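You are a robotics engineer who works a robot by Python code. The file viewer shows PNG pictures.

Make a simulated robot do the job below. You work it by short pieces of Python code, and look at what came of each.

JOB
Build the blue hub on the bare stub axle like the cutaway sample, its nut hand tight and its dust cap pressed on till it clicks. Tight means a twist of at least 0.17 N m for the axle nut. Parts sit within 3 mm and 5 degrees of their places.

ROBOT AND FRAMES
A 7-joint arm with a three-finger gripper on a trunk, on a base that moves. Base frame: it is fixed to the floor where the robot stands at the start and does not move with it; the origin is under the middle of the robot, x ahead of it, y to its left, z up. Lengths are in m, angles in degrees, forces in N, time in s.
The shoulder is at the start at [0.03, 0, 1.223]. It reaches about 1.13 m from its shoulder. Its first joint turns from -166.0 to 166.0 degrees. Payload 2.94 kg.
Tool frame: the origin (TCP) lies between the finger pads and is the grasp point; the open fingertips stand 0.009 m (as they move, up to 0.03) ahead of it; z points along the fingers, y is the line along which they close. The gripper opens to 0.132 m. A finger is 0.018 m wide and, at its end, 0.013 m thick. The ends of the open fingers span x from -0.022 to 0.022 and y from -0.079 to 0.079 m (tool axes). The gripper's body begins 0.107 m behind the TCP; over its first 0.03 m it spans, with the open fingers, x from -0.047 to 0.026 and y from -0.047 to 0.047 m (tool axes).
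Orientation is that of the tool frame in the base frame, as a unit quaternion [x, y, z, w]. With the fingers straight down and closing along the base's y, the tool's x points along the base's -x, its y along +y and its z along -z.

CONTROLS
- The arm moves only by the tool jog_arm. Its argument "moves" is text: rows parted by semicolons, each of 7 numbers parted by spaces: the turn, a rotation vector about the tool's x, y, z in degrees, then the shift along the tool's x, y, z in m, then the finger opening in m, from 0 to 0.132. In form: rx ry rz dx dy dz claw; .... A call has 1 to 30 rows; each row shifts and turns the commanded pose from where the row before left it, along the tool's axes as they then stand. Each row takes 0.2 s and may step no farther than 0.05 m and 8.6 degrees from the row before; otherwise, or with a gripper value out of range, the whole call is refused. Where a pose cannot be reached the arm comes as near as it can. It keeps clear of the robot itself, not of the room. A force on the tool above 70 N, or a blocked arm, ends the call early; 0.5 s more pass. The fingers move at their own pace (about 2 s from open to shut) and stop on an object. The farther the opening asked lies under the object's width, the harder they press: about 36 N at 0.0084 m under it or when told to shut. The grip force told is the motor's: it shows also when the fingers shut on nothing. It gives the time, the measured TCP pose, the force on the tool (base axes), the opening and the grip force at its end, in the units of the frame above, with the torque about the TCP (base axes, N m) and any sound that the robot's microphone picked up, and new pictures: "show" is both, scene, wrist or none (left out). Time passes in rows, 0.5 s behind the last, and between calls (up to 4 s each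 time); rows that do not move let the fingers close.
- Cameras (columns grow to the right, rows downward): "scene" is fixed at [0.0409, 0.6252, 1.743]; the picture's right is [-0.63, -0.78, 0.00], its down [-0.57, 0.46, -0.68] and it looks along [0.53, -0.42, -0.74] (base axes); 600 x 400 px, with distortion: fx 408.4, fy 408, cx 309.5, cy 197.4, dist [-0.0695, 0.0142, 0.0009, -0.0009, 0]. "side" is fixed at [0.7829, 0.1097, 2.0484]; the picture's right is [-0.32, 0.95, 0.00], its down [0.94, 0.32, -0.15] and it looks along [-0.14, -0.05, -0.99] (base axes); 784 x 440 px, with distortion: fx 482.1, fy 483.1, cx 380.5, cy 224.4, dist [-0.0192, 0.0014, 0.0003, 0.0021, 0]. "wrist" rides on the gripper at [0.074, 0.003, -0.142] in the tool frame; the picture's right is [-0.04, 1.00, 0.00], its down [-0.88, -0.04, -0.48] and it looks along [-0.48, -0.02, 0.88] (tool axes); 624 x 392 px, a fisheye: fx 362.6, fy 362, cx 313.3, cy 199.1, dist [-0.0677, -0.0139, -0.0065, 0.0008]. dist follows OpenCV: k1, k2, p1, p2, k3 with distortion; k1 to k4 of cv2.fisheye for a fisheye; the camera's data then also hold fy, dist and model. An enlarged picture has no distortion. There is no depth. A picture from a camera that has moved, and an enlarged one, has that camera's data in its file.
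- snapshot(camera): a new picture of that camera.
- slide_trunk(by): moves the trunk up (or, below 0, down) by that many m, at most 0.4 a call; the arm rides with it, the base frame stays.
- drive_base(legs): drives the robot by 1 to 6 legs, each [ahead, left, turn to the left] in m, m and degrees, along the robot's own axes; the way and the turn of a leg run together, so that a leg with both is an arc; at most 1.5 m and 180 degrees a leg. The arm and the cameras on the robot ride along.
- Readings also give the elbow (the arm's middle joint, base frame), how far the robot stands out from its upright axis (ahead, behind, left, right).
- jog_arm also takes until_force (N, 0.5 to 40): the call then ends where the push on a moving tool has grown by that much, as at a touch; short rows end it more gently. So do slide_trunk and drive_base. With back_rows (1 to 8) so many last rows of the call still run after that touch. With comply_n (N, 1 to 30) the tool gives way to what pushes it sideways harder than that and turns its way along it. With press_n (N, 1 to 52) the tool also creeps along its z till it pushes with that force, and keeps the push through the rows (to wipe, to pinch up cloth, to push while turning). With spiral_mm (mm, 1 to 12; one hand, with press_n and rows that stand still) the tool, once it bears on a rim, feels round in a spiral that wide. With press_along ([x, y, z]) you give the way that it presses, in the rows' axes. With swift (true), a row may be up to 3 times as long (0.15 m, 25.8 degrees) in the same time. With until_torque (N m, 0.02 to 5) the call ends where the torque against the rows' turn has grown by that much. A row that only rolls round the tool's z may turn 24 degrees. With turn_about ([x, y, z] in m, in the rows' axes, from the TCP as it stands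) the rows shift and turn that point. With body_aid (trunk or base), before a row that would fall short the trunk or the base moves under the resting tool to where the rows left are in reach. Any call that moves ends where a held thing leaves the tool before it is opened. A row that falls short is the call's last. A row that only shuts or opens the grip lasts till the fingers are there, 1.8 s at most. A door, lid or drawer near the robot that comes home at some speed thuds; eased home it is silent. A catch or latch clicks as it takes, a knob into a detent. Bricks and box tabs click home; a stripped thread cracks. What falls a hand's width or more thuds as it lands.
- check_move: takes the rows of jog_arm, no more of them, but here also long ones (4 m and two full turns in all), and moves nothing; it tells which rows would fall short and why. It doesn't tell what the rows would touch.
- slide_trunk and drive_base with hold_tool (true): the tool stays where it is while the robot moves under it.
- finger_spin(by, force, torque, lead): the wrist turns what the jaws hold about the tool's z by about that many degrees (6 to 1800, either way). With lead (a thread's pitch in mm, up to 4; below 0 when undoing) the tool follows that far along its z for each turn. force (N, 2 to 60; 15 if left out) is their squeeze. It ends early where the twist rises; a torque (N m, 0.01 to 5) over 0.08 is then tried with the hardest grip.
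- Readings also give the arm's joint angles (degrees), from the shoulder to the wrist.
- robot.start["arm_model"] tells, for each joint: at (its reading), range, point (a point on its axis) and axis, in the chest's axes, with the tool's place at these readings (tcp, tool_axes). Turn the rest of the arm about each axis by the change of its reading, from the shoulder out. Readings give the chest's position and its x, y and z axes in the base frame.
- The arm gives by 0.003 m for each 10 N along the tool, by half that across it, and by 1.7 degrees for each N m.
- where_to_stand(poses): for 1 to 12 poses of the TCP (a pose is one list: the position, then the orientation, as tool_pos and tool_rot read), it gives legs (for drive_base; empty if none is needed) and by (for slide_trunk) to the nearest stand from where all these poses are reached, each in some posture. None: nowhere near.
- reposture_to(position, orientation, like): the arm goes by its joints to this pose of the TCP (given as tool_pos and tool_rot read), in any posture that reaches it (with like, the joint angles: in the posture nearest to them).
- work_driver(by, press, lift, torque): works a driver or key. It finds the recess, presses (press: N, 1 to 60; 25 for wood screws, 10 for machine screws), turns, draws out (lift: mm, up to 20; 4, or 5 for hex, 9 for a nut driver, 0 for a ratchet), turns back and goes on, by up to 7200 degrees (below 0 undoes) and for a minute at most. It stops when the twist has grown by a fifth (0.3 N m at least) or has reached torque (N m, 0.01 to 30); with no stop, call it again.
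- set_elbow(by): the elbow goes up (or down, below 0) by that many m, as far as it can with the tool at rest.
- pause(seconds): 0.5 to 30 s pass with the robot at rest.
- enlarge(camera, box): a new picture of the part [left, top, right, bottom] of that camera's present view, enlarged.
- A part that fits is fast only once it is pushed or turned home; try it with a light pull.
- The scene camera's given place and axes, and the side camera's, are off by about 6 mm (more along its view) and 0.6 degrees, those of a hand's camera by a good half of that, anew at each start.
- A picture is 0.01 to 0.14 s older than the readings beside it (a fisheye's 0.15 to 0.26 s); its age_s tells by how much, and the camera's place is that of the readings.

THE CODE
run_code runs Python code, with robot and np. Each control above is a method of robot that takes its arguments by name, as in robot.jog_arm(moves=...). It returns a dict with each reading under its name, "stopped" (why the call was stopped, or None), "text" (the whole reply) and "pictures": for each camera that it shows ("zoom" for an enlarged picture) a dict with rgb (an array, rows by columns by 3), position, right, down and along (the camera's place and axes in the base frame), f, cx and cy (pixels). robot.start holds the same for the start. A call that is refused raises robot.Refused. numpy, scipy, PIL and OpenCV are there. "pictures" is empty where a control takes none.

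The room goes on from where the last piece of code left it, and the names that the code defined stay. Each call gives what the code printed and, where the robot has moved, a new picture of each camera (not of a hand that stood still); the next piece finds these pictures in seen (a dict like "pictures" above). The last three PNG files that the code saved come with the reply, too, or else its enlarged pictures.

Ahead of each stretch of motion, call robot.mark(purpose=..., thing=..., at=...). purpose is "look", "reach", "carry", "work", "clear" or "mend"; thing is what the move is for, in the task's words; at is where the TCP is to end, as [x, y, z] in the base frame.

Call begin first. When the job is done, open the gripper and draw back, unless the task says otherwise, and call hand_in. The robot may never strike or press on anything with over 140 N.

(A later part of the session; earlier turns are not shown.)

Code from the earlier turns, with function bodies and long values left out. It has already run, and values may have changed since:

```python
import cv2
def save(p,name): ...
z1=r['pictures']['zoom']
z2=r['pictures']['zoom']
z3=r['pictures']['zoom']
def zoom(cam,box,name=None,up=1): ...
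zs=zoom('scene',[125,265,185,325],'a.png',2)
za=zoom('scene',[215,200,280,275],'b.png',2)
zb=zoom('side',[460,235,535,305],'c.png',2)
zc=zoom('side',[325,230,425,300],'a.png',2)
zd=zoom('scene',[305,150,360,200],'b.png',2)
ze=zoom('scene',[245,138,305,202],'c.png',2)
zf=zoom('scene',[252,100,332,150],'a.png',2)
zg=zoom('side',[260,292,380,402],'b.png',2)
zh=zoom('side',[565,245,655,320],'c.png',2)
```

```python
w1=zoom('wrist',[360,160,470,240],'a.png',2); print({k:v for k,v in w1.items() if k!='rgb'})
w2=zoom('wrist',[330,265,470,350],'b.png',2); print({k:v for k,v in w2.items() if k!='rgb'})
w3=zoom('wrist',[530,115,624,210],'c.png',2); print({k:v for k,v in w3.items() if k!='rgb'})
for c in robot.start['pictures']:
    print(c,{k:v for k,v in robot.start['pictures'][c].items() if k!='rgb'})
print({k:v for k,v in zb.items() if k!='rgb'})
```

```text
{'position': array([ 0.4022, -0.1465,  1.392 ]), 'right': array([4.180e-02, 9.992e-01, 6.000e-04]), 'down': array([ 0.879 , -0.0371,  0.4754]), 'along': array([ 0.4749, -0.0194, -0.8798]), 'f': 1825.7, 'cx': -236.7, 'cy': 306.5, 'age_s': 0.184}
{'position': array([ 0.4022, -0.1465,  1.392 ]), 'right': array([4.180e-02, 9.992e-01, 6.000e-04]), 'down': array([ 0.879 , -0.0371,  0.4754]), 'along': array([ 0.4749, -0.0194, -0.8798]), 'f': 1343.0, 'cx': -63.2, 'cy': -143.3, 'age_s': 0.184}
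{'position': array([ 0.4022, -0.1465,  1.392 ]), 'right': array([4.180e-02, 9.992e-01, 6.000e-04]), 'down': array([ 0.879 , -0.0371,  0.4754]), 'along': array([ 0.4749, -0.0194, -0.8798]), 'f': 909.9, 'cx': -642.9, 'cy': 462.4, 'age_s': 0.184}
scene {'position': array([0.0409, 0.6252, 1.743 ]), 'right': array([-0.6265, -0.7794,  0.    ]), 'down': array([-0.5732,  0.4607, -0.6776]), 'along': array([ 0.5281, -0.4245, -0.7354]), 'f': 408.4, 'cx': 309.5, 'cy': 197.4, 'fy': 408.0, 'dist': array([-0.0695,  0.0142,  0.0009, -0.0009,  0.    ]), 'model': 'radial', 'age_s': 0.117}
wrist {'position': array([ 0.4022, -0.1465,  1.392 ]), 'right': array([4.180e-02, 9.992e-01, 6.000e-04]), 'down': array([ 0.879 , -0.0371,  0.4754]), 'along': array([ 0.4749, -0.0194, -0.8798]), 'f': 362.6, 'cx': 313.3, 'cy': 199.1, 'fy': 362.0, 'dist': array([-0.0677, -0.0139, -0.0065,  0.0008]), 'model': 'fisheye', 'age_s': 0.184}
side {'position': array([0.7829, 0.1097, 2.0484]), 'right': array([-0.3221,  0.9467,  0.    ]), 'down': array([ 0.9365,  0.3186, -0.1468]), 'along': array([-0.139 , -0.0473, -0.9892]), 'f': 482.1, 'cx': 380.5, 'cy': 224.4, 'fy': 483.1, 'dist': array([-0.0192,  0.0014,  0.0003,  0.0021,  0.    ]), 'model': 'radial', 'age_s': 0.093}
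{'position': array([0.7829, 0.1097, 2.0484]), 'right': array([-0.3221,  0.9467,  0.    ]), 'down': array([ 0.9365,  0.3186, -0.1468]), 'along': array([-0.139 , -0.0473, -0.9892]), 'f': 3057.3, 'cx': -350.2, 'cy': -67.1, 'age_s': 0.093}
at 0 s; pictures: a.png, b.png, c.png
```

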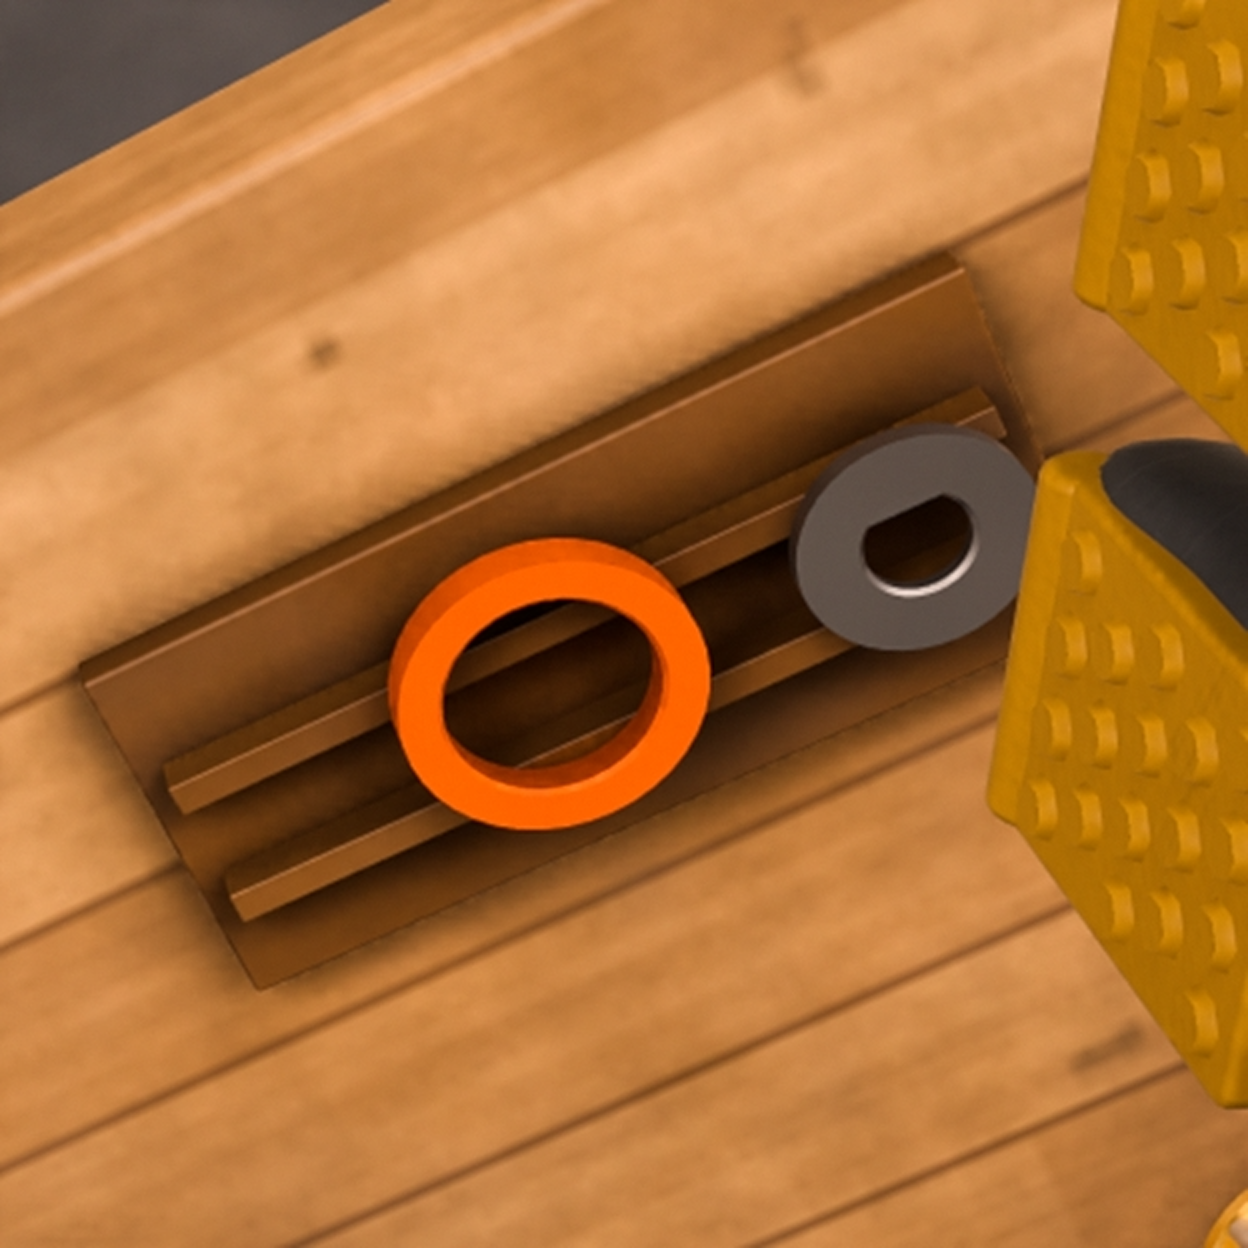

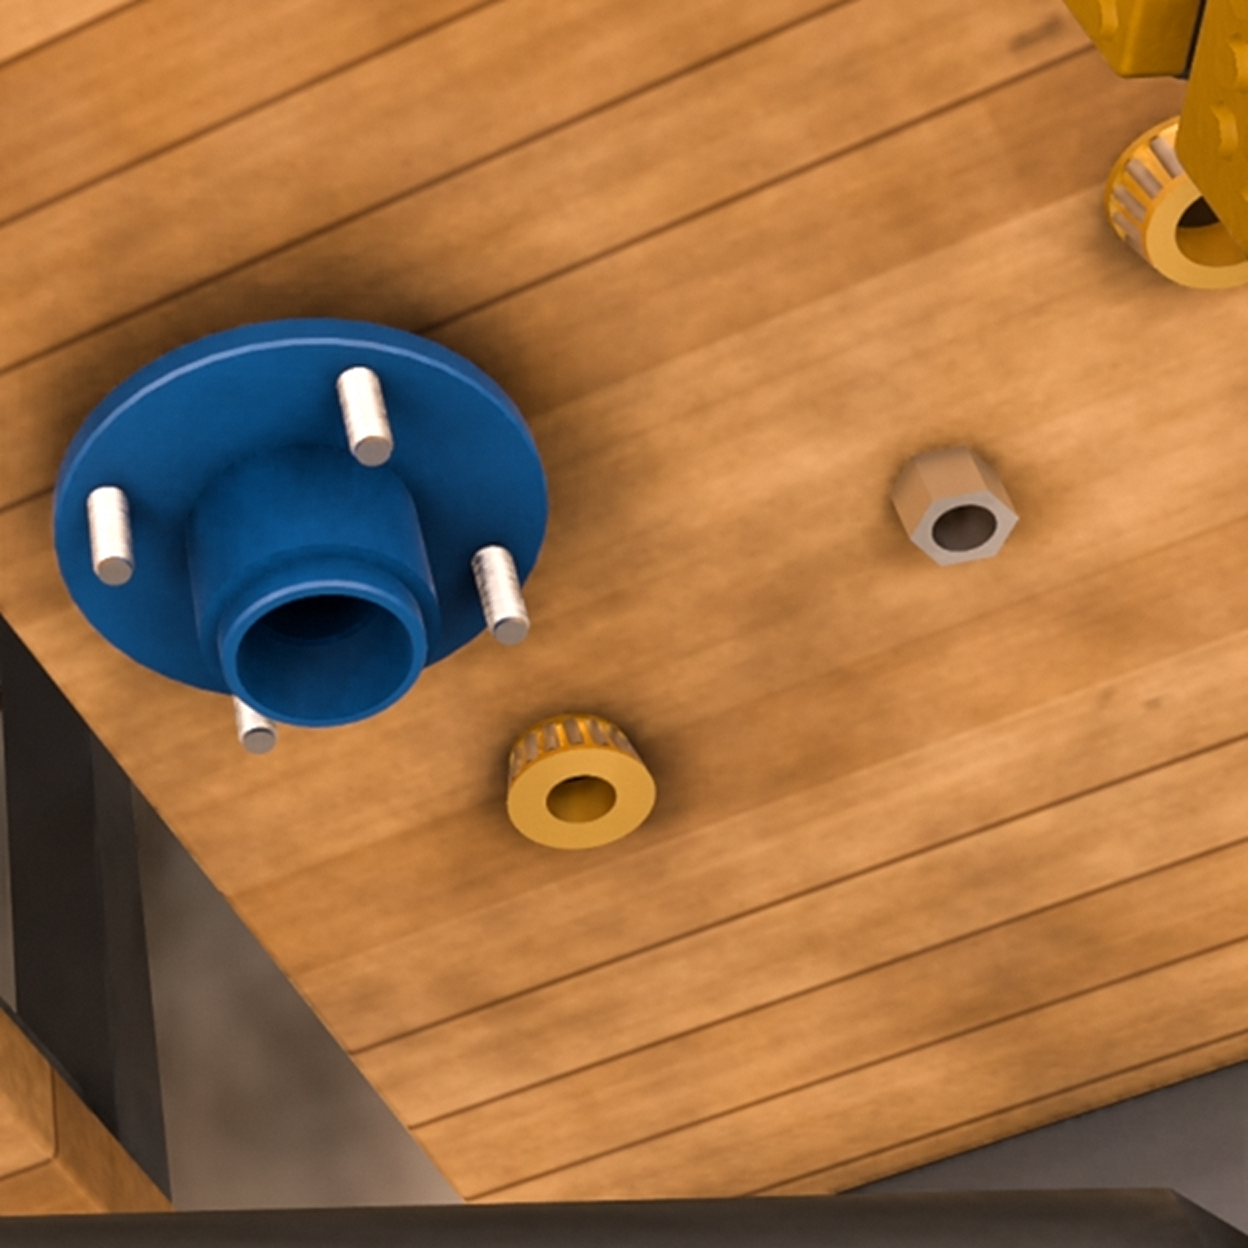

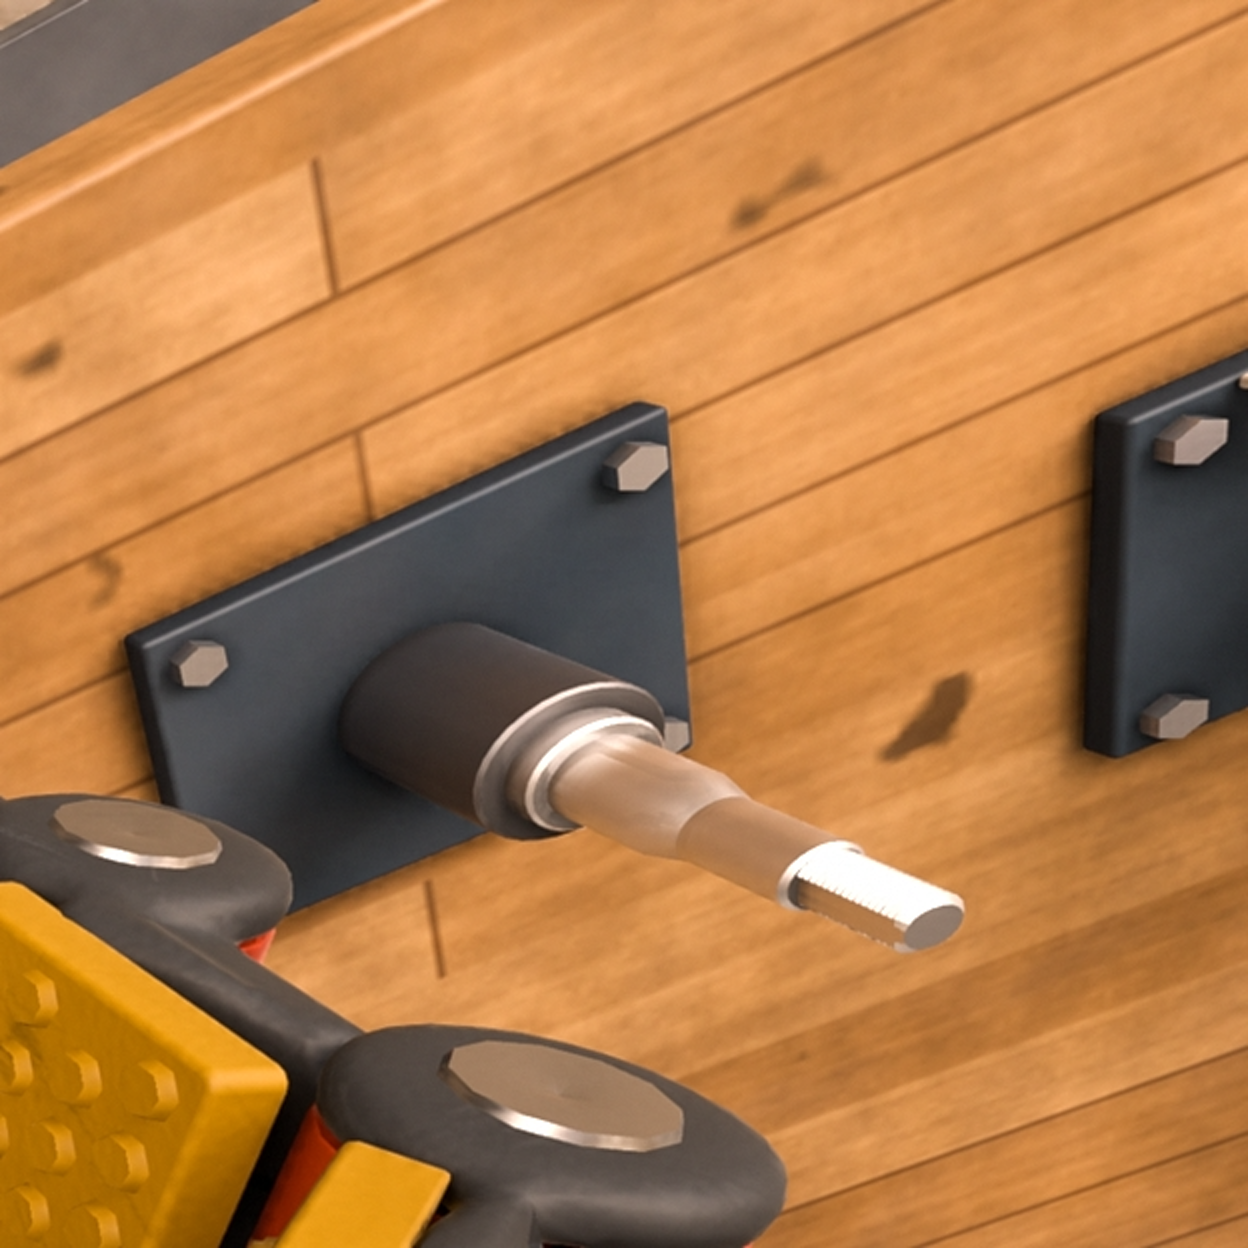

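```python
from scipy.spatial.transform import Rotation as Rot
from scipy.optimize import least_squares
np.set_printoptions(precision=4,suppress=True,linewidth=160)
st=robot.start
def tag(z,cam,rd=None):
    z['cam']=cam
    if rd is not None: z['tp']=np.array(rd['tool_pos']); z['tq']=np.array(rd['tool_rot'])
    return z
for z in (z1,z2,zs,za,zd,ze,zf): tag(z,'scene')
for z in (z3,zb,zc,zg,zh): tag(z,'side')
for z in (w1,w2,w3): tag(z,'wrist',st)
corr={c:np.zeros(6) for c in ('scene','side','wrist')}
def campose(z,co=None):
    co=corr if co is None else co
    R=np.array([z['right'],z['down'],z['along']]).T
    if 'R0' not in z:
        U,_,V=np.linalg.svd(R); z['R0']=U@V
    R=z['R0']
    c=co[z['cam']]
    return np.array(z['position'])+R@c[:3], R@Rot.from_rotvec(c[3:]).as_matrix()
def proj(z,P,co=None):
    p,R=campose(z,co); q=(np.asarray(P)-p)@R
    return np.stack([z['f']*q[...,0]/q[...,2]+z['cx'], z['f']*q[...,1]/q[...,2]+z['cy']],-1)
def ray(z,uv,co=None):
    p,R=campose(z,co); d=R@np.array([(uv[0]-z['cx'])/z['f'],(uv[1]-z['cy'])/z['f'],1]); return p,d/np.linalg.norm(d)
def onz(z,uv,h):
    p,d=ray(z,uv); return p+d*(h-p[2])/d[2]
def h2(u,v): return ((u+.5)/2-.5,(v+.5)/2-.5)
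obs=[]
def O(n,*l):
    for z,u,v in l: obs.append((n,z,np.array(h2(u,v))))
O('seal',(zc,450,246),(zd,619,288),(w1,553.5,694))
O('washer',(zc,765,228),(zd,474,495),(w1,918,542))
O('cap',(zc,1175,671),(ze,736,548))
O('ib',(zg,1365,264),(ze,489,371))
O('nut',(zg,1101,527),(ze,434,93),(zf,144,704),(w2,965,527))
O('ob',(zg,697,758),(zf,227,331),(w2,581,799))
O('hub',(zg,540,273),(zf,831,240),(w2,325,656))
O('sA',(zg,411,173),(zf,1033,250),(w2,115,570))
O('sB',(zg,651,121),(zf,926,433),(w2,373,450))
O('sC',(zg,695,365),(zf,625,362),(w2,511,629))
O('sD',(zg,454,417),(zf,741,184),(w2,258,739))
O('tip',(zb,970,395),(za,537,90),(w3,932,927))
O('bP',(zb,431,241),(za,884,349),(w3,203,664))
O('bQ',(zb,1022,148),(za,662,705),(w3,641,466))
O('bR',(zb,1122,643),(za,315,569))
O('mP',(zh,380,252),(w3,1197,440),(z1,882,356))
O('mQ',(zh,929,164),(z1,643,698))
O('mS',(zh,481,718),(w3,1180,717))
O('r1',(zc,100,156),(zd,873,181),(w1,86,685))
O('r2',(zc,861,45),(zd,594,680),(w1,962,266))
O('r3',(zc,910,395),(zd,254,568))
O('r4',(zc,145,506),(zd,556,87),(w1,260,988))
levels=[['sA','sB','sC','sD'],['bP','bQ','bR','mP','mQ','mS'],['r1','r2','r3','r4']]
def tri(l):
    A=np.zeros((3,3));b=np.zeros(3)
    for z,uv in l:
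        p,d=ray(z,uv); M=np.eye(3)-np.outer(d,d); A+=M; b+=M@p
    return np.linalg.solve(A,b)
extra=[]
def BA(verbose=True):
    global corr,pts
    names=list(dict.fromkeys(o[0] for o in obs))
    X0=np.array([tri([(z,uv) for m,z,uv in obs if m==n]) for n in names])
    cams=['scene','side','wrist']
    def un(x): return {c:x[6*i:6*i+6] for i,c in enumerate(cams)}, dict(zip(names,x[18:].reshape(-1,3)))
    def res(x):
        co,P=un(x); r=[]
        for n,z,uv in obs: r+=list((proj(z,P[n],co)-uv)/z.get('sig',1.0))
        for c in cams:
            s=0.6 if c=='wrist' else 1
            r+=list(co[c][:3]/(np.array([.004,.004,.006])*s))+list(co[c][3:]/np.radians(.4*s))
        for L in levels:
            h=np.array([P[n][2] for n in L]); r+=list((h-h.mean())/.0002)
        for f in extra: r+=list(f(co,P))
        return np.array(r)
    s=least_squares(res,np.r_[np.concatenate([corr[c] for c in cams]),X0.ravel()],x_scale=1e-3)
    corr,pts=un(s.x)
    C=np.linalg.inv(s.jac.T@s.jac); sd=np.sqrt(np.diag(C))
    if verbose:
        for i,c in enumerate(cams): print(c,corr[c][:3]*1e3,np.degrees(corr[c][3:]),sd[6*i:6*i+3]*1e3)
        for i,n in enumerate(names): print(n,pts[n],(sd[18+3*i:21+3*i]*1e3).round(1),[ (proj(z,pts[n])-uv).round(1).tolist() for m,z,uv in obs if m==n])
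BA()
```

```text
scene [ 2.4203 -1.01   -1.512 ] [-0.2696 -0.0433 -0.1955] [2.9214 2.9627 4.2355]
side [ 2.8484 -0.5629 -1.6912] [ 0.1866 -0.0505 -0.0167] [2.668  3.1039 3.8786]
wrist [-0.1357  0.4964  2.449 ] [-0.09   -0.2572  0.1602] [2.1299 2.0751 2.8722]
seal [0.6977 0.0012 0.8879] [3.2 2.4 4.5] [[0.3, -0.1], [0.0, 0.1], [-0.2, 0.2]]
washer [0.6749 0.0566 0.8843] [3.2 2.4 4.5] [[-0.1, 0.2], [0.2, -0.1], [0.1, -0.1]]
cap [0.7302 0.1569 0.8996] [3.3 2.6 4.4] [[0.1, 0.2], [0.3, -0.0]]
ib [0.8337 0.158  0.8807] [3.7 2.7 4.6] [[0.1, 0.1], [0.1, -0.0]]
nut [0.9305 0.1092 0.8806] [4.1 2.8 4.7] [[0.7, 0.3], [-0.1, 0.0], [0.2, -0.4], [-0.3, -0.3]]
ob [1.0303 0.0189 0.8794] [4.6 2.9 4.8] [[0.2, -0.1], [-0.2, -0.4], [-0.2, -0.4]]
hub [ 0.9086 -0.064   0.9364] [4.  2.7 4.4] [[-0.1, -0.2], [-0.1, 0.4], [-0.1, 0.5]]
sA [ 0.8962 -0.1122  0.919 ] [3.9 2.7 4.5] [[-0.7, -0.2], [-0.1, 0.3], [0.4, 0.0]]
sB [ 0.8601 -0.0518  0.919 ] [3.8 2.6 4.5] [[-0.6, -0.2], [-0.3, -0.0], [0.2, -0.3]]
sC [ 0.9206 -0.0157  0.919 ] [4.  2.7 4.5] [[0.1, 0.1], [0.2, 0.2], [0.0, 0.3]]
sD [ 0.9566 -0.0762  0.9189] [4.2 2.8 4.5] [[-0.7, 0.2], [0.5, 0.4], [0.9, 0.3]]
tip [0.6285 0.3562 1.0186] [3.  2.9 3.8] [[0.0, 0.3], [0.2, -0.2], [0.1, -0.4]]
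bP [0.6127 0.2829 0.8799] [3.1 2.7 4.5] [[0.2, -0.2], [0.2, -0.2], [0.2, 0.5]]
bQ [0.5589 0.3851 0.8799] [3.1 3.  4.4] [[0.3, -0.3], [0.3, 0.2], [-0.0, 0.8]]
bR [0.6437 0.4297 0.8799] [3.3 3.3 4.5] [[-0.1, 0.2], [0.2, 0.3]]
mP [0.5581 0.5355 0.8799] [3.2 3.7 4.5] [[-0.6, -0.7], [-0.1, -0.0], [-1.5, 0.1]]
mQ [0.5046 0.6381 0.8799] [3.3 4.1 4.5] [[-0.0, 0.5], [0.5, 0.5]]
mS [0.6429 0.5802 0.8799] [3.4 3.9 4.5] [[0.0, -0.2], [0.1, 0.3]]
r1 [ 0.7019 -0.0704  0.8718] [3.3 2.5 4.6] [[0.3, 0.0], [-0.2, 0.2], [-0.4, 0.0]]
r2 [0.6338 0.062  0.8717] [3.1 2.4 4.6] [[-0.3, -0.3], [-0.6, -0.6], [0.1, -0.5]]
r3 [0.6952 0.0931 0.8717] [3.3 2.5 4.6] [[0.3, 0.2], [0.3, -0.3]]
r4 [ 0.7628 -0.0392  0.8718] [3.5 2.5 4.6] [[0.3, 0.1], [-0.3, -0.1], [-0.5, -0.3]]
at 0 s; pictures: none, as the robot has not moved
```

```python
u=pts['bQ']-pts['bP']; u[2]=0; u/=np.linalg.norm(u); v=np.array([u[1],-u[0],0]); print(u,v,np.degrees(np.arctan2(v[1],v[0])))
AX=pts['tip'].copy(); print('mid',(pts['bP']+pts['bR'])/2)
SA=AX+(pts['mP']+pts['mQ']-pts['bP']-pts['bQ'])/2; print(SA)
def onplane(z,uv,P0,n):
    p,d=ray(z,uv); return p+d*((P0-p)@n)/(d@n)
def sec(a,b):
    P=onplane(zs,h2(a,b),SA,v); return round((P-SA)@u*1e3,1), round(P[2],4)
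for n,(a,b) in dict(sealL_bo=(614,637),sealL_to=(602,617),sealL_ti=(631,582),sealL_bi=(641,601),sealR_bo=(795,398),sealR_to=(785,376),sealR_bi=(773,424),
   ibL_ti=(620,513),ibL_to=(594,547),ibR_to=(742,352),ibR_ti=(722,377),hubL_bot=(596,655),hubR_bot=(806,372),flL_bot=(424,765),flL_top=(411,742),flR_top=(878,128),flR_bot=(890,153),
   hubL_root=(541,569),hubL_sh=(481,468),hubR_sh=(710,180),hubL_top=(487,420),hubL_topi=(498,405),hubR_top=(680,178),hubR_topi=(668,192),
   obL_to=(510,411),obL_ti=(553,359),obL_bo=(551,438),obL_bi=(577,404),obR_to=(670,208),obR_bo=(681,270),obR_bi=(660,297),
   waL_to=(506,394),waR_to=(662,203),nutL_bo=(531,360),nutL_to=(501,308),nutL_ti=(520,287),nutR_to=(607,178),nutR_bo=(634,230),capL_top=(430,343),capR_top=(641,80),capL_bot=(483,463),capR_bot=(704,182)).items(): print(n,sec(a,b))
def dia(z,a,b,h): return np.linalg.norm(onz(z,h2(*a),h)-onz(z,h2(*b),h))*1e3
print('seal',dia(zc,(321,246),(579,246),.8879),dia(zc,(360,246),(541,246),.8879))
print('washer',dia(zc,(666,228),(865,228),.8843),dia(zc,(721,228),(809,228),.8843))
print('cap',dia(zc,(1027,671),(1324,671),.897))
print('ib',dia(zg,(1299,264),(1431,264),.8807),dia(zg,(1323,264),(1407,264),.8807),dia(zg,(1288,262),(1441,262),.867))
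print('ob',dia(zg,(627,758),(768,758),.8794),dia(zg,(664,758),(731,758),.8794))
print('nut',dia(zg,(1055,526),(1148,529),.8806),dia(zg,(1073,527),(1130,527),.8806))
print('hub',dia(zg,(454,273),(628,273),.9364),dia(zg,(465,273),(614,273),.9364),dia(zg,(357,265),(777,265),.895))
# axle profile from the scene picture: near edge points
d=za['position']-AX; d[2]=0; d/=np.linalg.norm(d); n=np.array([-d[1],d[0],0])
for nm,(a,b) in dict(tipedge=(541,109),thr_bot=(553,184),j1top=(555,193),j1bot=(565,267),j2bot=(580,366),land=(583,382),landbot=(586,402),ped=(589,427),pedbot=(606,548)).items():
    P=onplane(za,h2(a,b),AX,n); print(nm,round((P-AX)@d*1e3,1),round(P[2],4))
for nm,(a,b) in dict(thrL=(503,103),thrR=(575,93),j1L=(511,168),j1R=(593,160),j2L=(516,270),j2R=(623,256),landL=(510,336),landR=(654,320),pedL=(487,361),pedR=(686,339)).items():
    P=onplane(za,h2(a,b),AX,d); print(nm,round((P-AX)@n*1e3,1),round(P[2],4))
```

```text
[-0.4655  0.885   0.    ] [0.885  0.4655 0.    ] 27.7431633401613
mid [0.6282 0.3563 0.8799]
[0.5741 0.609  1.0187]
sealL_bo (np.float64(24.9), np.float64(0.9259))
sealL_to (np.float64(24.9), np.float64(0.9331))
sealL_ti (np.float64(17.6), np.float64(0.9324))
sealL_bi (np.float64(17.8), np.float64(0.9259))
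sealR_bo (np.float64(-24.2), np.float64(0.9251))
sealR_to (np.float64(-24.4), np.float64(0.9324))
sealR_bi (np.float64(-18.3), np.float64(0.9258))
ibL_ti (np.float64(13.3), np.float64(0.949))
ibL_to (np.float64(20.0), np.float64(0.949))
ibR_to (np.float64(-19.3), np.float64(0.9489))
ibR_ti (np.float64(-14.0), np.float64(0.9492))
hubL_bot (np.float64(29.1), np.float64(0.9272))
hubR_bot (np.float64(-28.2), np.float64(0.9274))
flL_bot (np.float64(62.1), np.float64(0.9503))
flL_top (np.float64(61.7), np.float64(0.9578))
flR_top (np.float64(-61.2), np.float64(0.958))
flR_bot (np.float64(-61.3), np.float64(0.9496))
hubL_root (np.float64(29.4), np.float64(0.9583))
hubL_sh (np.float64(29.1), np.float64(0.9917))
hubR_sh (np.float64(-28.4), np.float64(0.9907))
hubL_top (np.float64(24.3), np.float64(0.999))
hubL_topi (np.float64(21.6), np.float64(0.9992))
hubR_top (np.float64(-23.8), np.float64(0.9984))
hubR_topi (np.float64(-20.8), np.float64(0.9986))
obL_to (np.float64(20.4), np.float64(0.9953))
obL_ti (np.float64(10.0), np.float64(0.9948))
obL_bo (np.float64(16.9), np.float64(0.9806))
obL_bi (np.float64(10.3), np.float64(0.9807))
obR_to (np.float64(-19.8), np.float64(0.9951))
obR_bo (np.float64(-16.5), np.float64(0.9807))
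obR_bi (np.float64(-11.0), np.float64(0.9807))
waL_to (np.float64(19.5), np.float64(0.9994))
waR_to (np.float64(-19.0), np.float64(0.998))
nutL_bo (np.float64(13.2), np.float64(0.9998))
nutL_to (np.float64(13.2), np.float64(1.016))
nutL_ti (np.float64(8.8), np.float64(1.0155))
nutR_to (np.float64(-12.6), np.float64(1.0154))
nutR_bo (np.float64(-12.5), np.float64(0.9996))
capL_top (np.float64(25.7), np.float64(1.0255))
capR_top (np.float64(-25.6), np.float64(1.0255))
capL_bot (np.float64(28.4), np.float64(0.9921))
capR_bot (np.float64(-27.3), np.float64(0.9918))
seal 49.22065180969628 34.53076262363197
washer 38.09595640134094 16.846455385958294
cap 55.62413060049733
ib 39.14869798332962 24.912807804685862 45.911987125317594
ob 41.10344534633071 19.53142438118791
nut 27.33257756460424 16.740910187384728
hub 49.147498442255056 42.08610294281832 123.07773254848787
tipedge -4.2 1.0072
thr_bot 100.7 1.1038
j1top 85.8 1.0835
j1bot 224.8 1.2296
j2bot 306.2 1.3089
land 306.5 1.3059
landbot 320.3 1.3196
ped 347.4 1.3502
pedbot 415.8 1.4219
thrL -8.0 1.0162
thrR 8.1 1.0152
j1L -9.0 0.9938
j1R 9.4 0.9913
j2L -12.4 0.9576
j2R 12.5 0.9553
landL -16.9 0.9337
landR 17.2 0.9293
pedL -23.3 0.926
pedR 24.0 0.9197
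at 0 s; pictures: none, as the robot has not moved
```

```python
def Rdown(yaw):  # yaw: turn from the start orientation about base z
    return Rot.from_euler('z',yaw,degrees=True)*Rot.from_quat([0,1,0,0])
def pose(p,yaw): return [float(a) for a in list(p)+list(Rdown(yaw).as_quat())]
P=[pose(pts['seal']+[0,0,.02],-62),pose(pts['ob']+[0,0,.015],0),pose(pts['ob']+[0,0,.15],0),pose(pts['hub']+[0,0,.2],0),pose(AX+[0,0,.12],28),pose(AX+[0,0,-.07],-62),pose(pts['washer']+[0,0,.02],-62)]
print(robot.where_to_stand(poses=P)['text'])
ze2=tag(zoom('side',[150,150,500,300]),'side'); save(ze2,'c.png')
g1=tag(zoom('scene',[415,0,525,105],'a.png',2),'scene')
g2=tag(zoom('side',[230,20,355,115],'b.png',2),'side')
```

```text
legs: [[0.3, 0.0, 0.0]]
by: 0.0
at 0 s; pictures: scene, wrist, side, c.png, a.png, b.png
```

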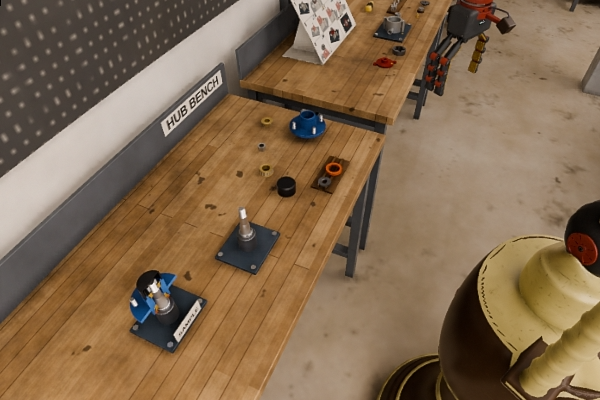

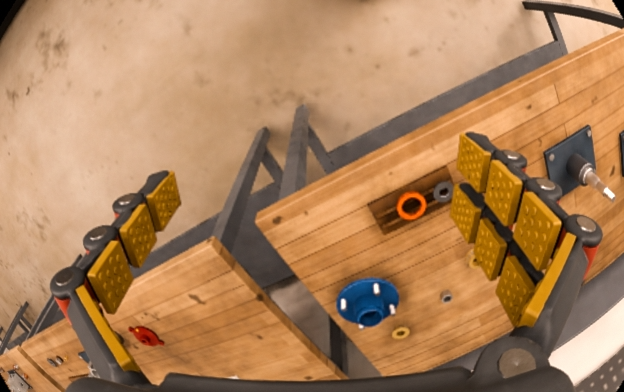

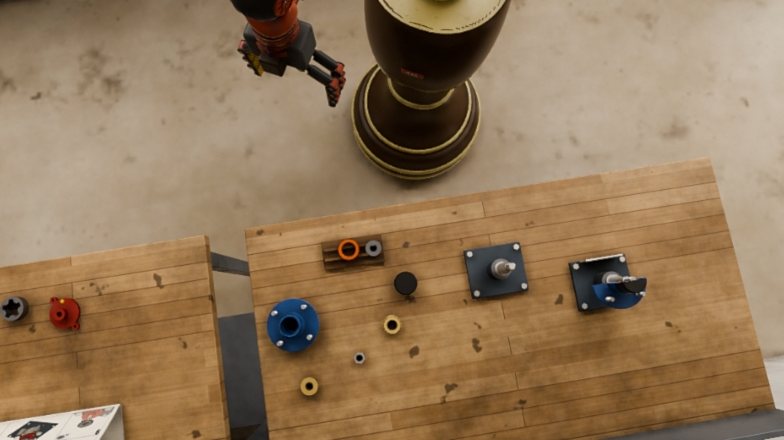

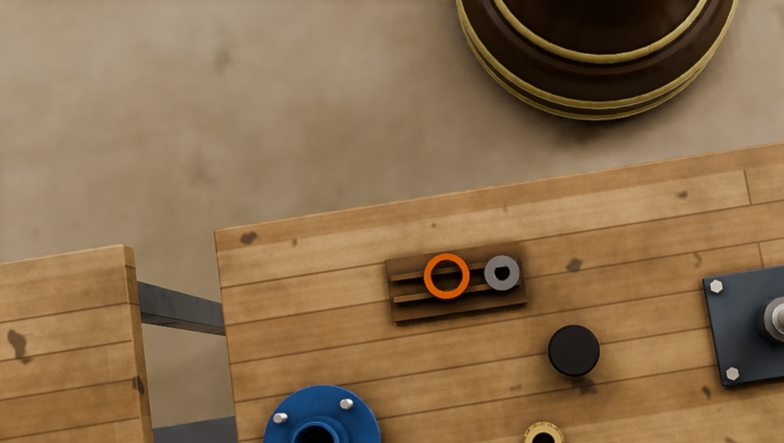

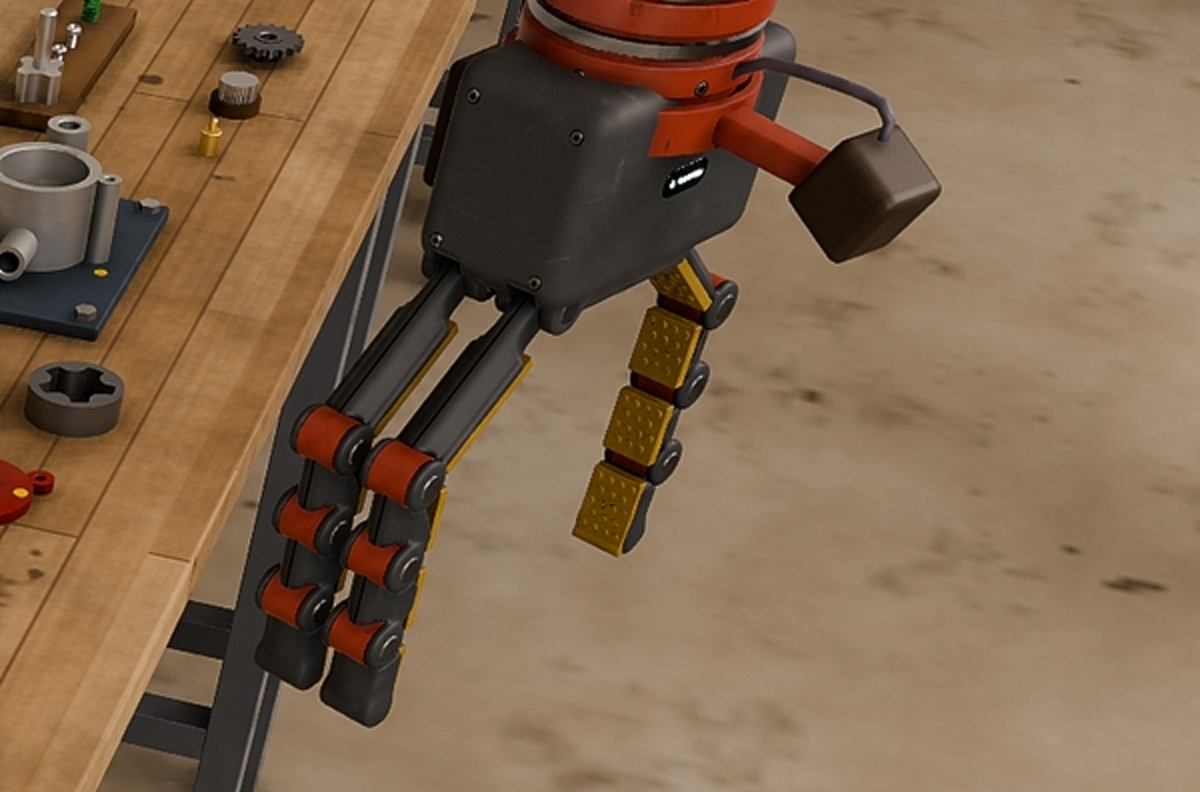

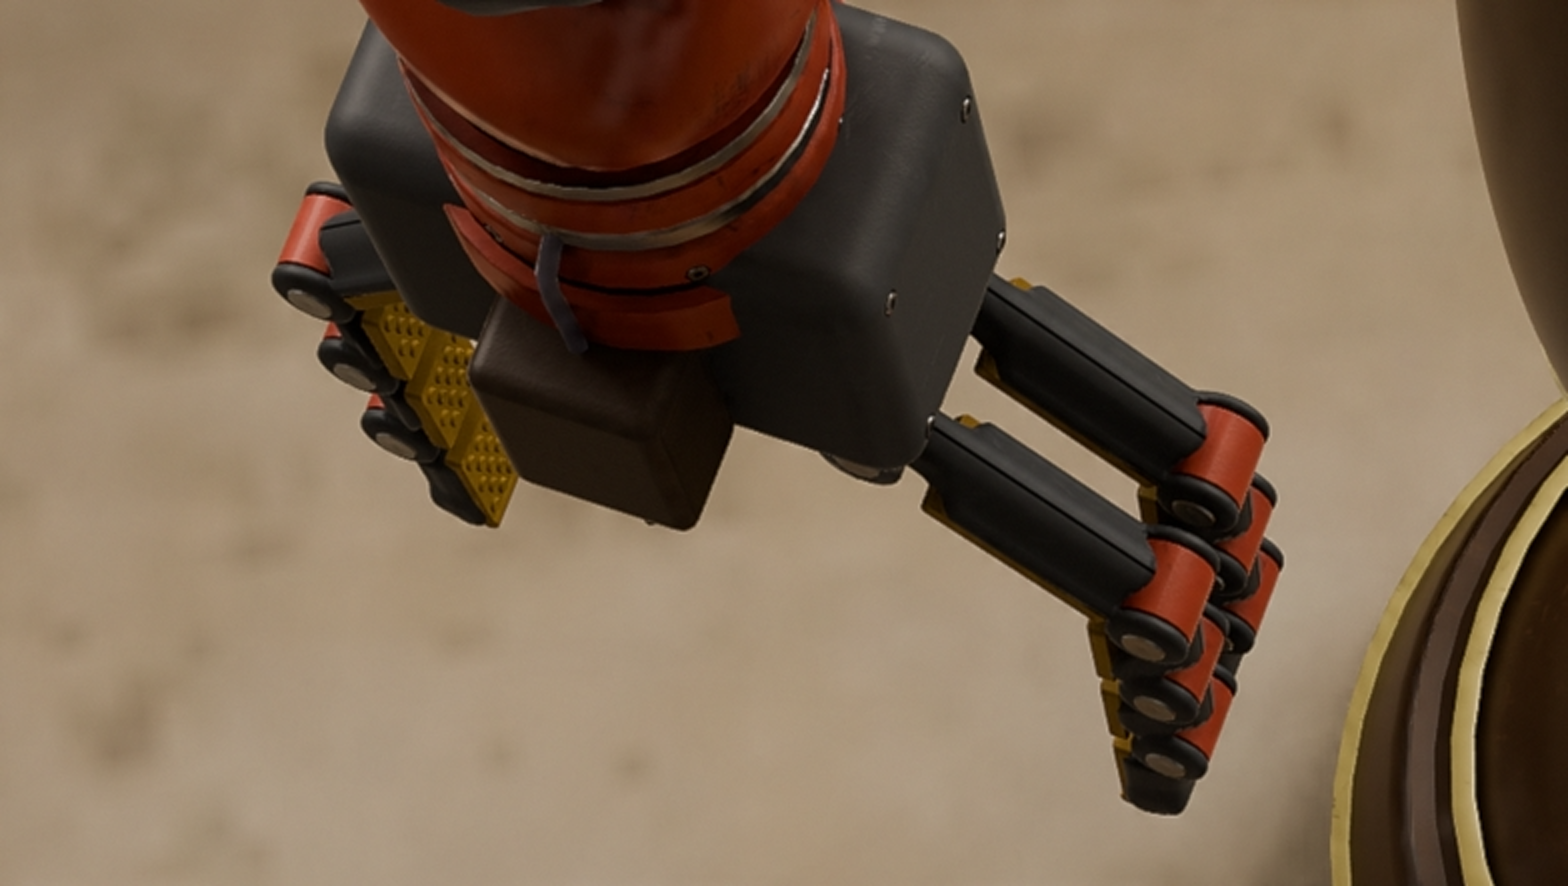

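```python
for uv in [(216,230),(500,185),(780,143)]:
    p=onz(ze2,uv,.8655); print(p,p@v,p@u)
f1=tag(zoom('wrist',[110,160,200,250],'a.png',2),'wrist',st)
f2=tag(zoom('wrist',[420,125,540,245],'b.png',2),'wrist',st)
def t2b(z,p): return z['tp']+Rot.from_quat(z['tq']).apply(p)
for p in [(-.009,-.0659,.009),(.009,-.0659,.009)]: print(p,proj(f1,t2b(f1,p))*2+.5, proj(g1,t2b(f1,p))*2+.5, proj(g2,t2b(f1,p))*2+.5)
for x in [-.022,-.004,.004,.022]: print(x,proj(f2,t2b(f2,(x,.0659,.009)))*2+.5,proj(g2,t2b(f2,(x,.0659,.009)))*2+.5)
```

```text
[ 0.7304 -0.2613  0.8655] 0.5248373941252706 -0.5712590097927279
[0.5803 0.0217 0.8655] 0.5236355134685186 -0.25093612098637386
[0.433  0.3048 0.8655] 0.5251161395241958 0.06824223099630305
(-0.009, -0.0659, 0.009) [1036.8784  580.5362] [566.8411 542.7158] [493.0789 542.8503]
(0.009, -0.0659, 0.009) [940.9071 216.8022] [612.3419 565.1175] [526.0641 459.8711]
-0.022 [197.3113 866.2896] [1112.2525  811.2997]
-0.004 [235.5836 618.7668] [1143.7323  726.7274]
0.004 [253.8888 500.3798] [1157.6638  689.2994]
0.022 [298.3861 212.5972] [1188.8769  605.4434]
at 0 s; pictures: a.png, b.png
```

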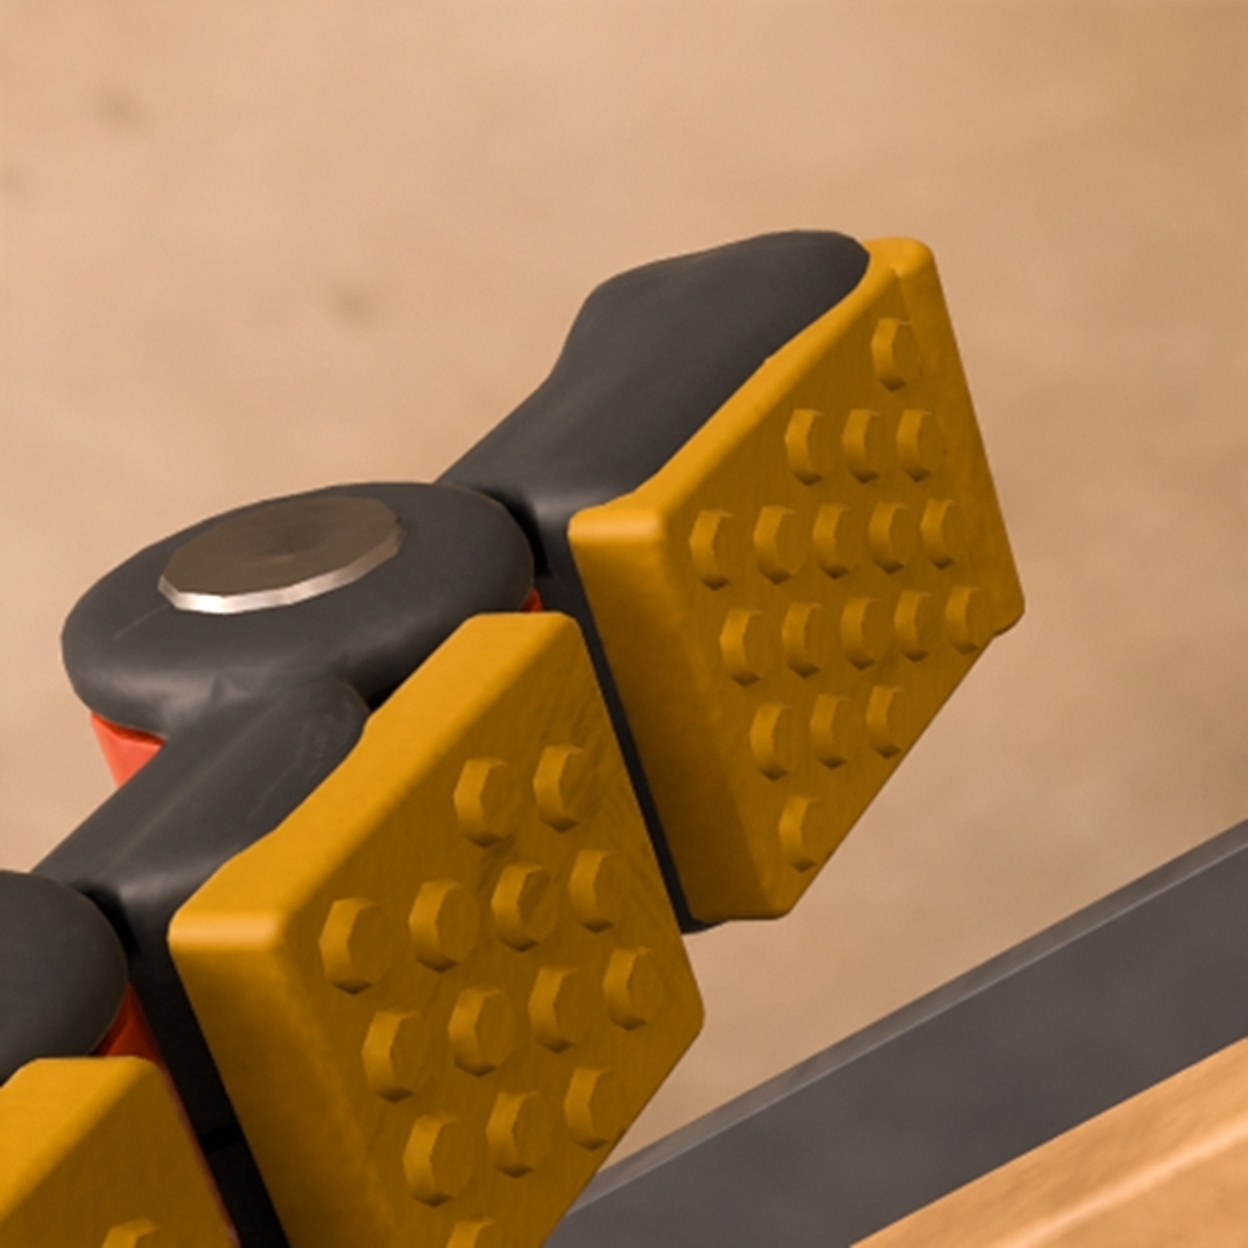

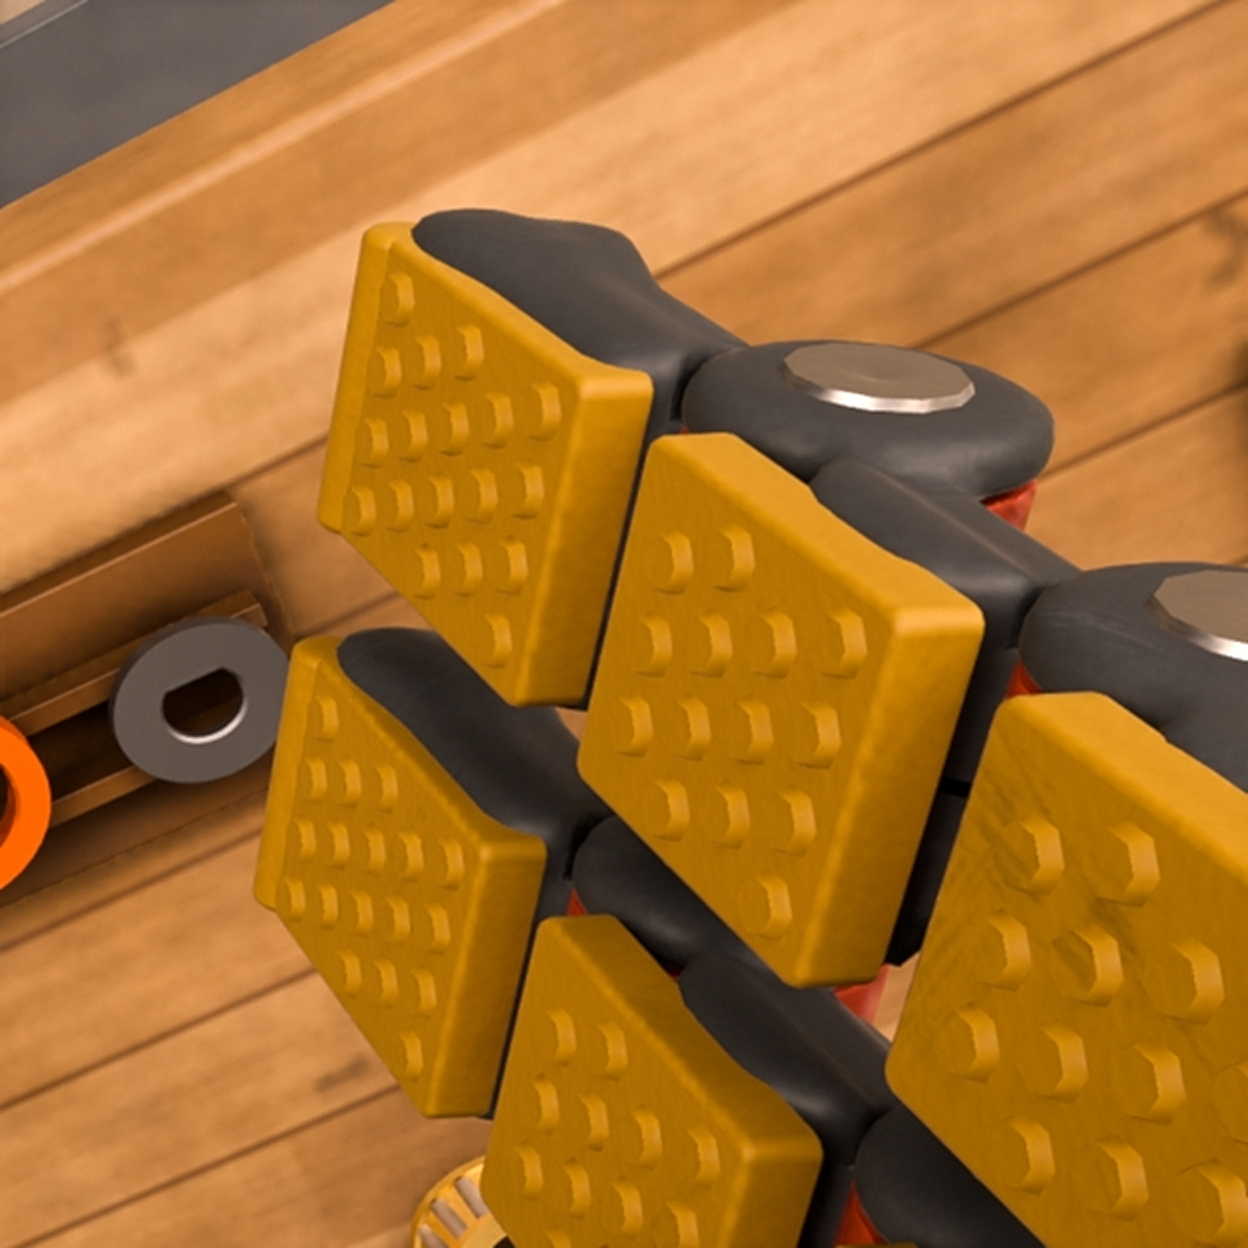

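```python
log=[]
def show(r):
    global cur
    cur=r; log.append({k:v for k,v in r.items() if k!='pictures'})
    t=[l for l in r['text'].split('\n') if not l.startswith(('elbow','trunk','stands','chest'))]
    print(' | '.join(t)); return r
robot.mark(purpose='reach',thing='orange seal',at=[0.698,0.001,0.91])
r=show(robot.drive_base(legs=[[0.27,0,0]]))
```

```text
time_s: 2.5 | tool_pos: [0.7403, -0.1503, 1.247] | tool_rot: [0.0, 1.0, 0.0, -0.002] | wrist_force: [0.6, 0.5, 0.6] | moment: [-0.01, 0.05, 0.0] | gripper_width: 0.1318 | grip_force: 0.1 | joint angles: [18.9, -4.6, 17.2, 102.3, 0.0, 65.0, -18.9] | robot x, y, heading: [0.2638, -0.003, -0.3]
at 2 s; pictures: scene, wrist, side
```

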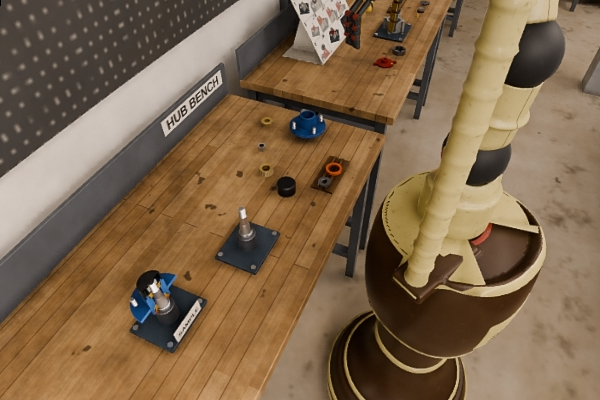

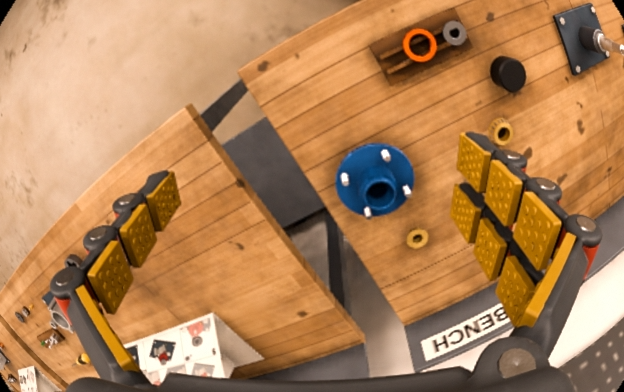

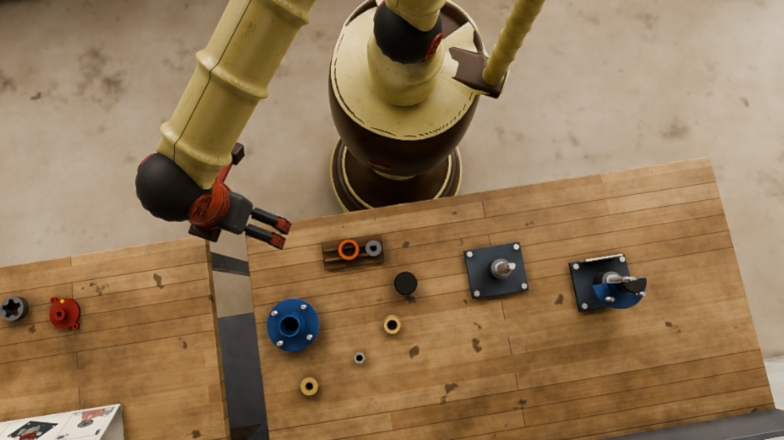

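```python
def wz(box,name=None,up=2,marks=True):
    z=tag(zoom('wrist',box),'wrist',cur)
    if name: draw(z,name,up,marks)
    return z
def draw(z,name,up=2,marks=True,circles=(),points=()):
    im=cv2.resize(z['rgb'],None,fx=up,fy=up,interpolation=cv2.INTER_CUBIC).copy()
    for c,rad in circles:
        a=np.linspace(0,2*np.pi,48,endpoint=False)
        for q in (proj(z,np.array(c)+rad*np.c_[np.cos(a),np.sin(a),0*a])+.5)*up-.5: cv2.circle(im,(int(round(q[0])),int(round(q[1]))),1,(0,255,0),-1)
    for P in list(points)+(list(pts.values()) if marks else []):
        q=(proj(z,P)+.5)*up-.5
        if abs(q).max()<5000: cv2.circle(im,(int(round(q[0])),int(round(q[1]))),2,(0,255,255),-1)
    save(im,name)
w4=wz([365,0,535,150],'a.png',marks=False)
w5=wz([325,135,440,255],'b.png',marks=False)
w6=wz([545,0,624,80],'c.png',marks=False)
for z in (w4,w5,w6):
    print({n:(proj(z,p)*2+.5).round().tolist() for n,p in pts.items() if (0<proj(z,p)).all() and (proj(z,p)<624).all()})
```

```text
{'seal': [321.0, 600.0], 'washer': [538.0, 493.0], 'cap': [899.0, 704.0], 'ib': [774.0, 1057.0], 'sB': [115.0, 1212.0], 'r1': [47.0, 628.0], 'r2': [566.0, 312.0], 'r3': [639.0, 570.0], 'r4': [145.0, 847.0]}
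{'ob': [976.0, 1064.0], 'hub': [582.0, 615.0], 'sA': [238.0, 500.0], 'sB': [663.0, 251.0], 'sC': [883.0, 619.0], 'sD': [471.0, 841.0]}
{'washer': [29.0, 1159.0], 'tip': [936.0, 984.0], 'bP': [450.0, 1011.0], 'bQ': [696.0, 873.0], 'bR': [686.0, 1062.0], 'mP': [996.0, 852.0], 'mS': [959.0, 1045.0], 'r2': [41.0, 1080.0], 'r3': [74.0, 1193.0]}
at 2 s; pictures: a.png, b.png, c.png
```

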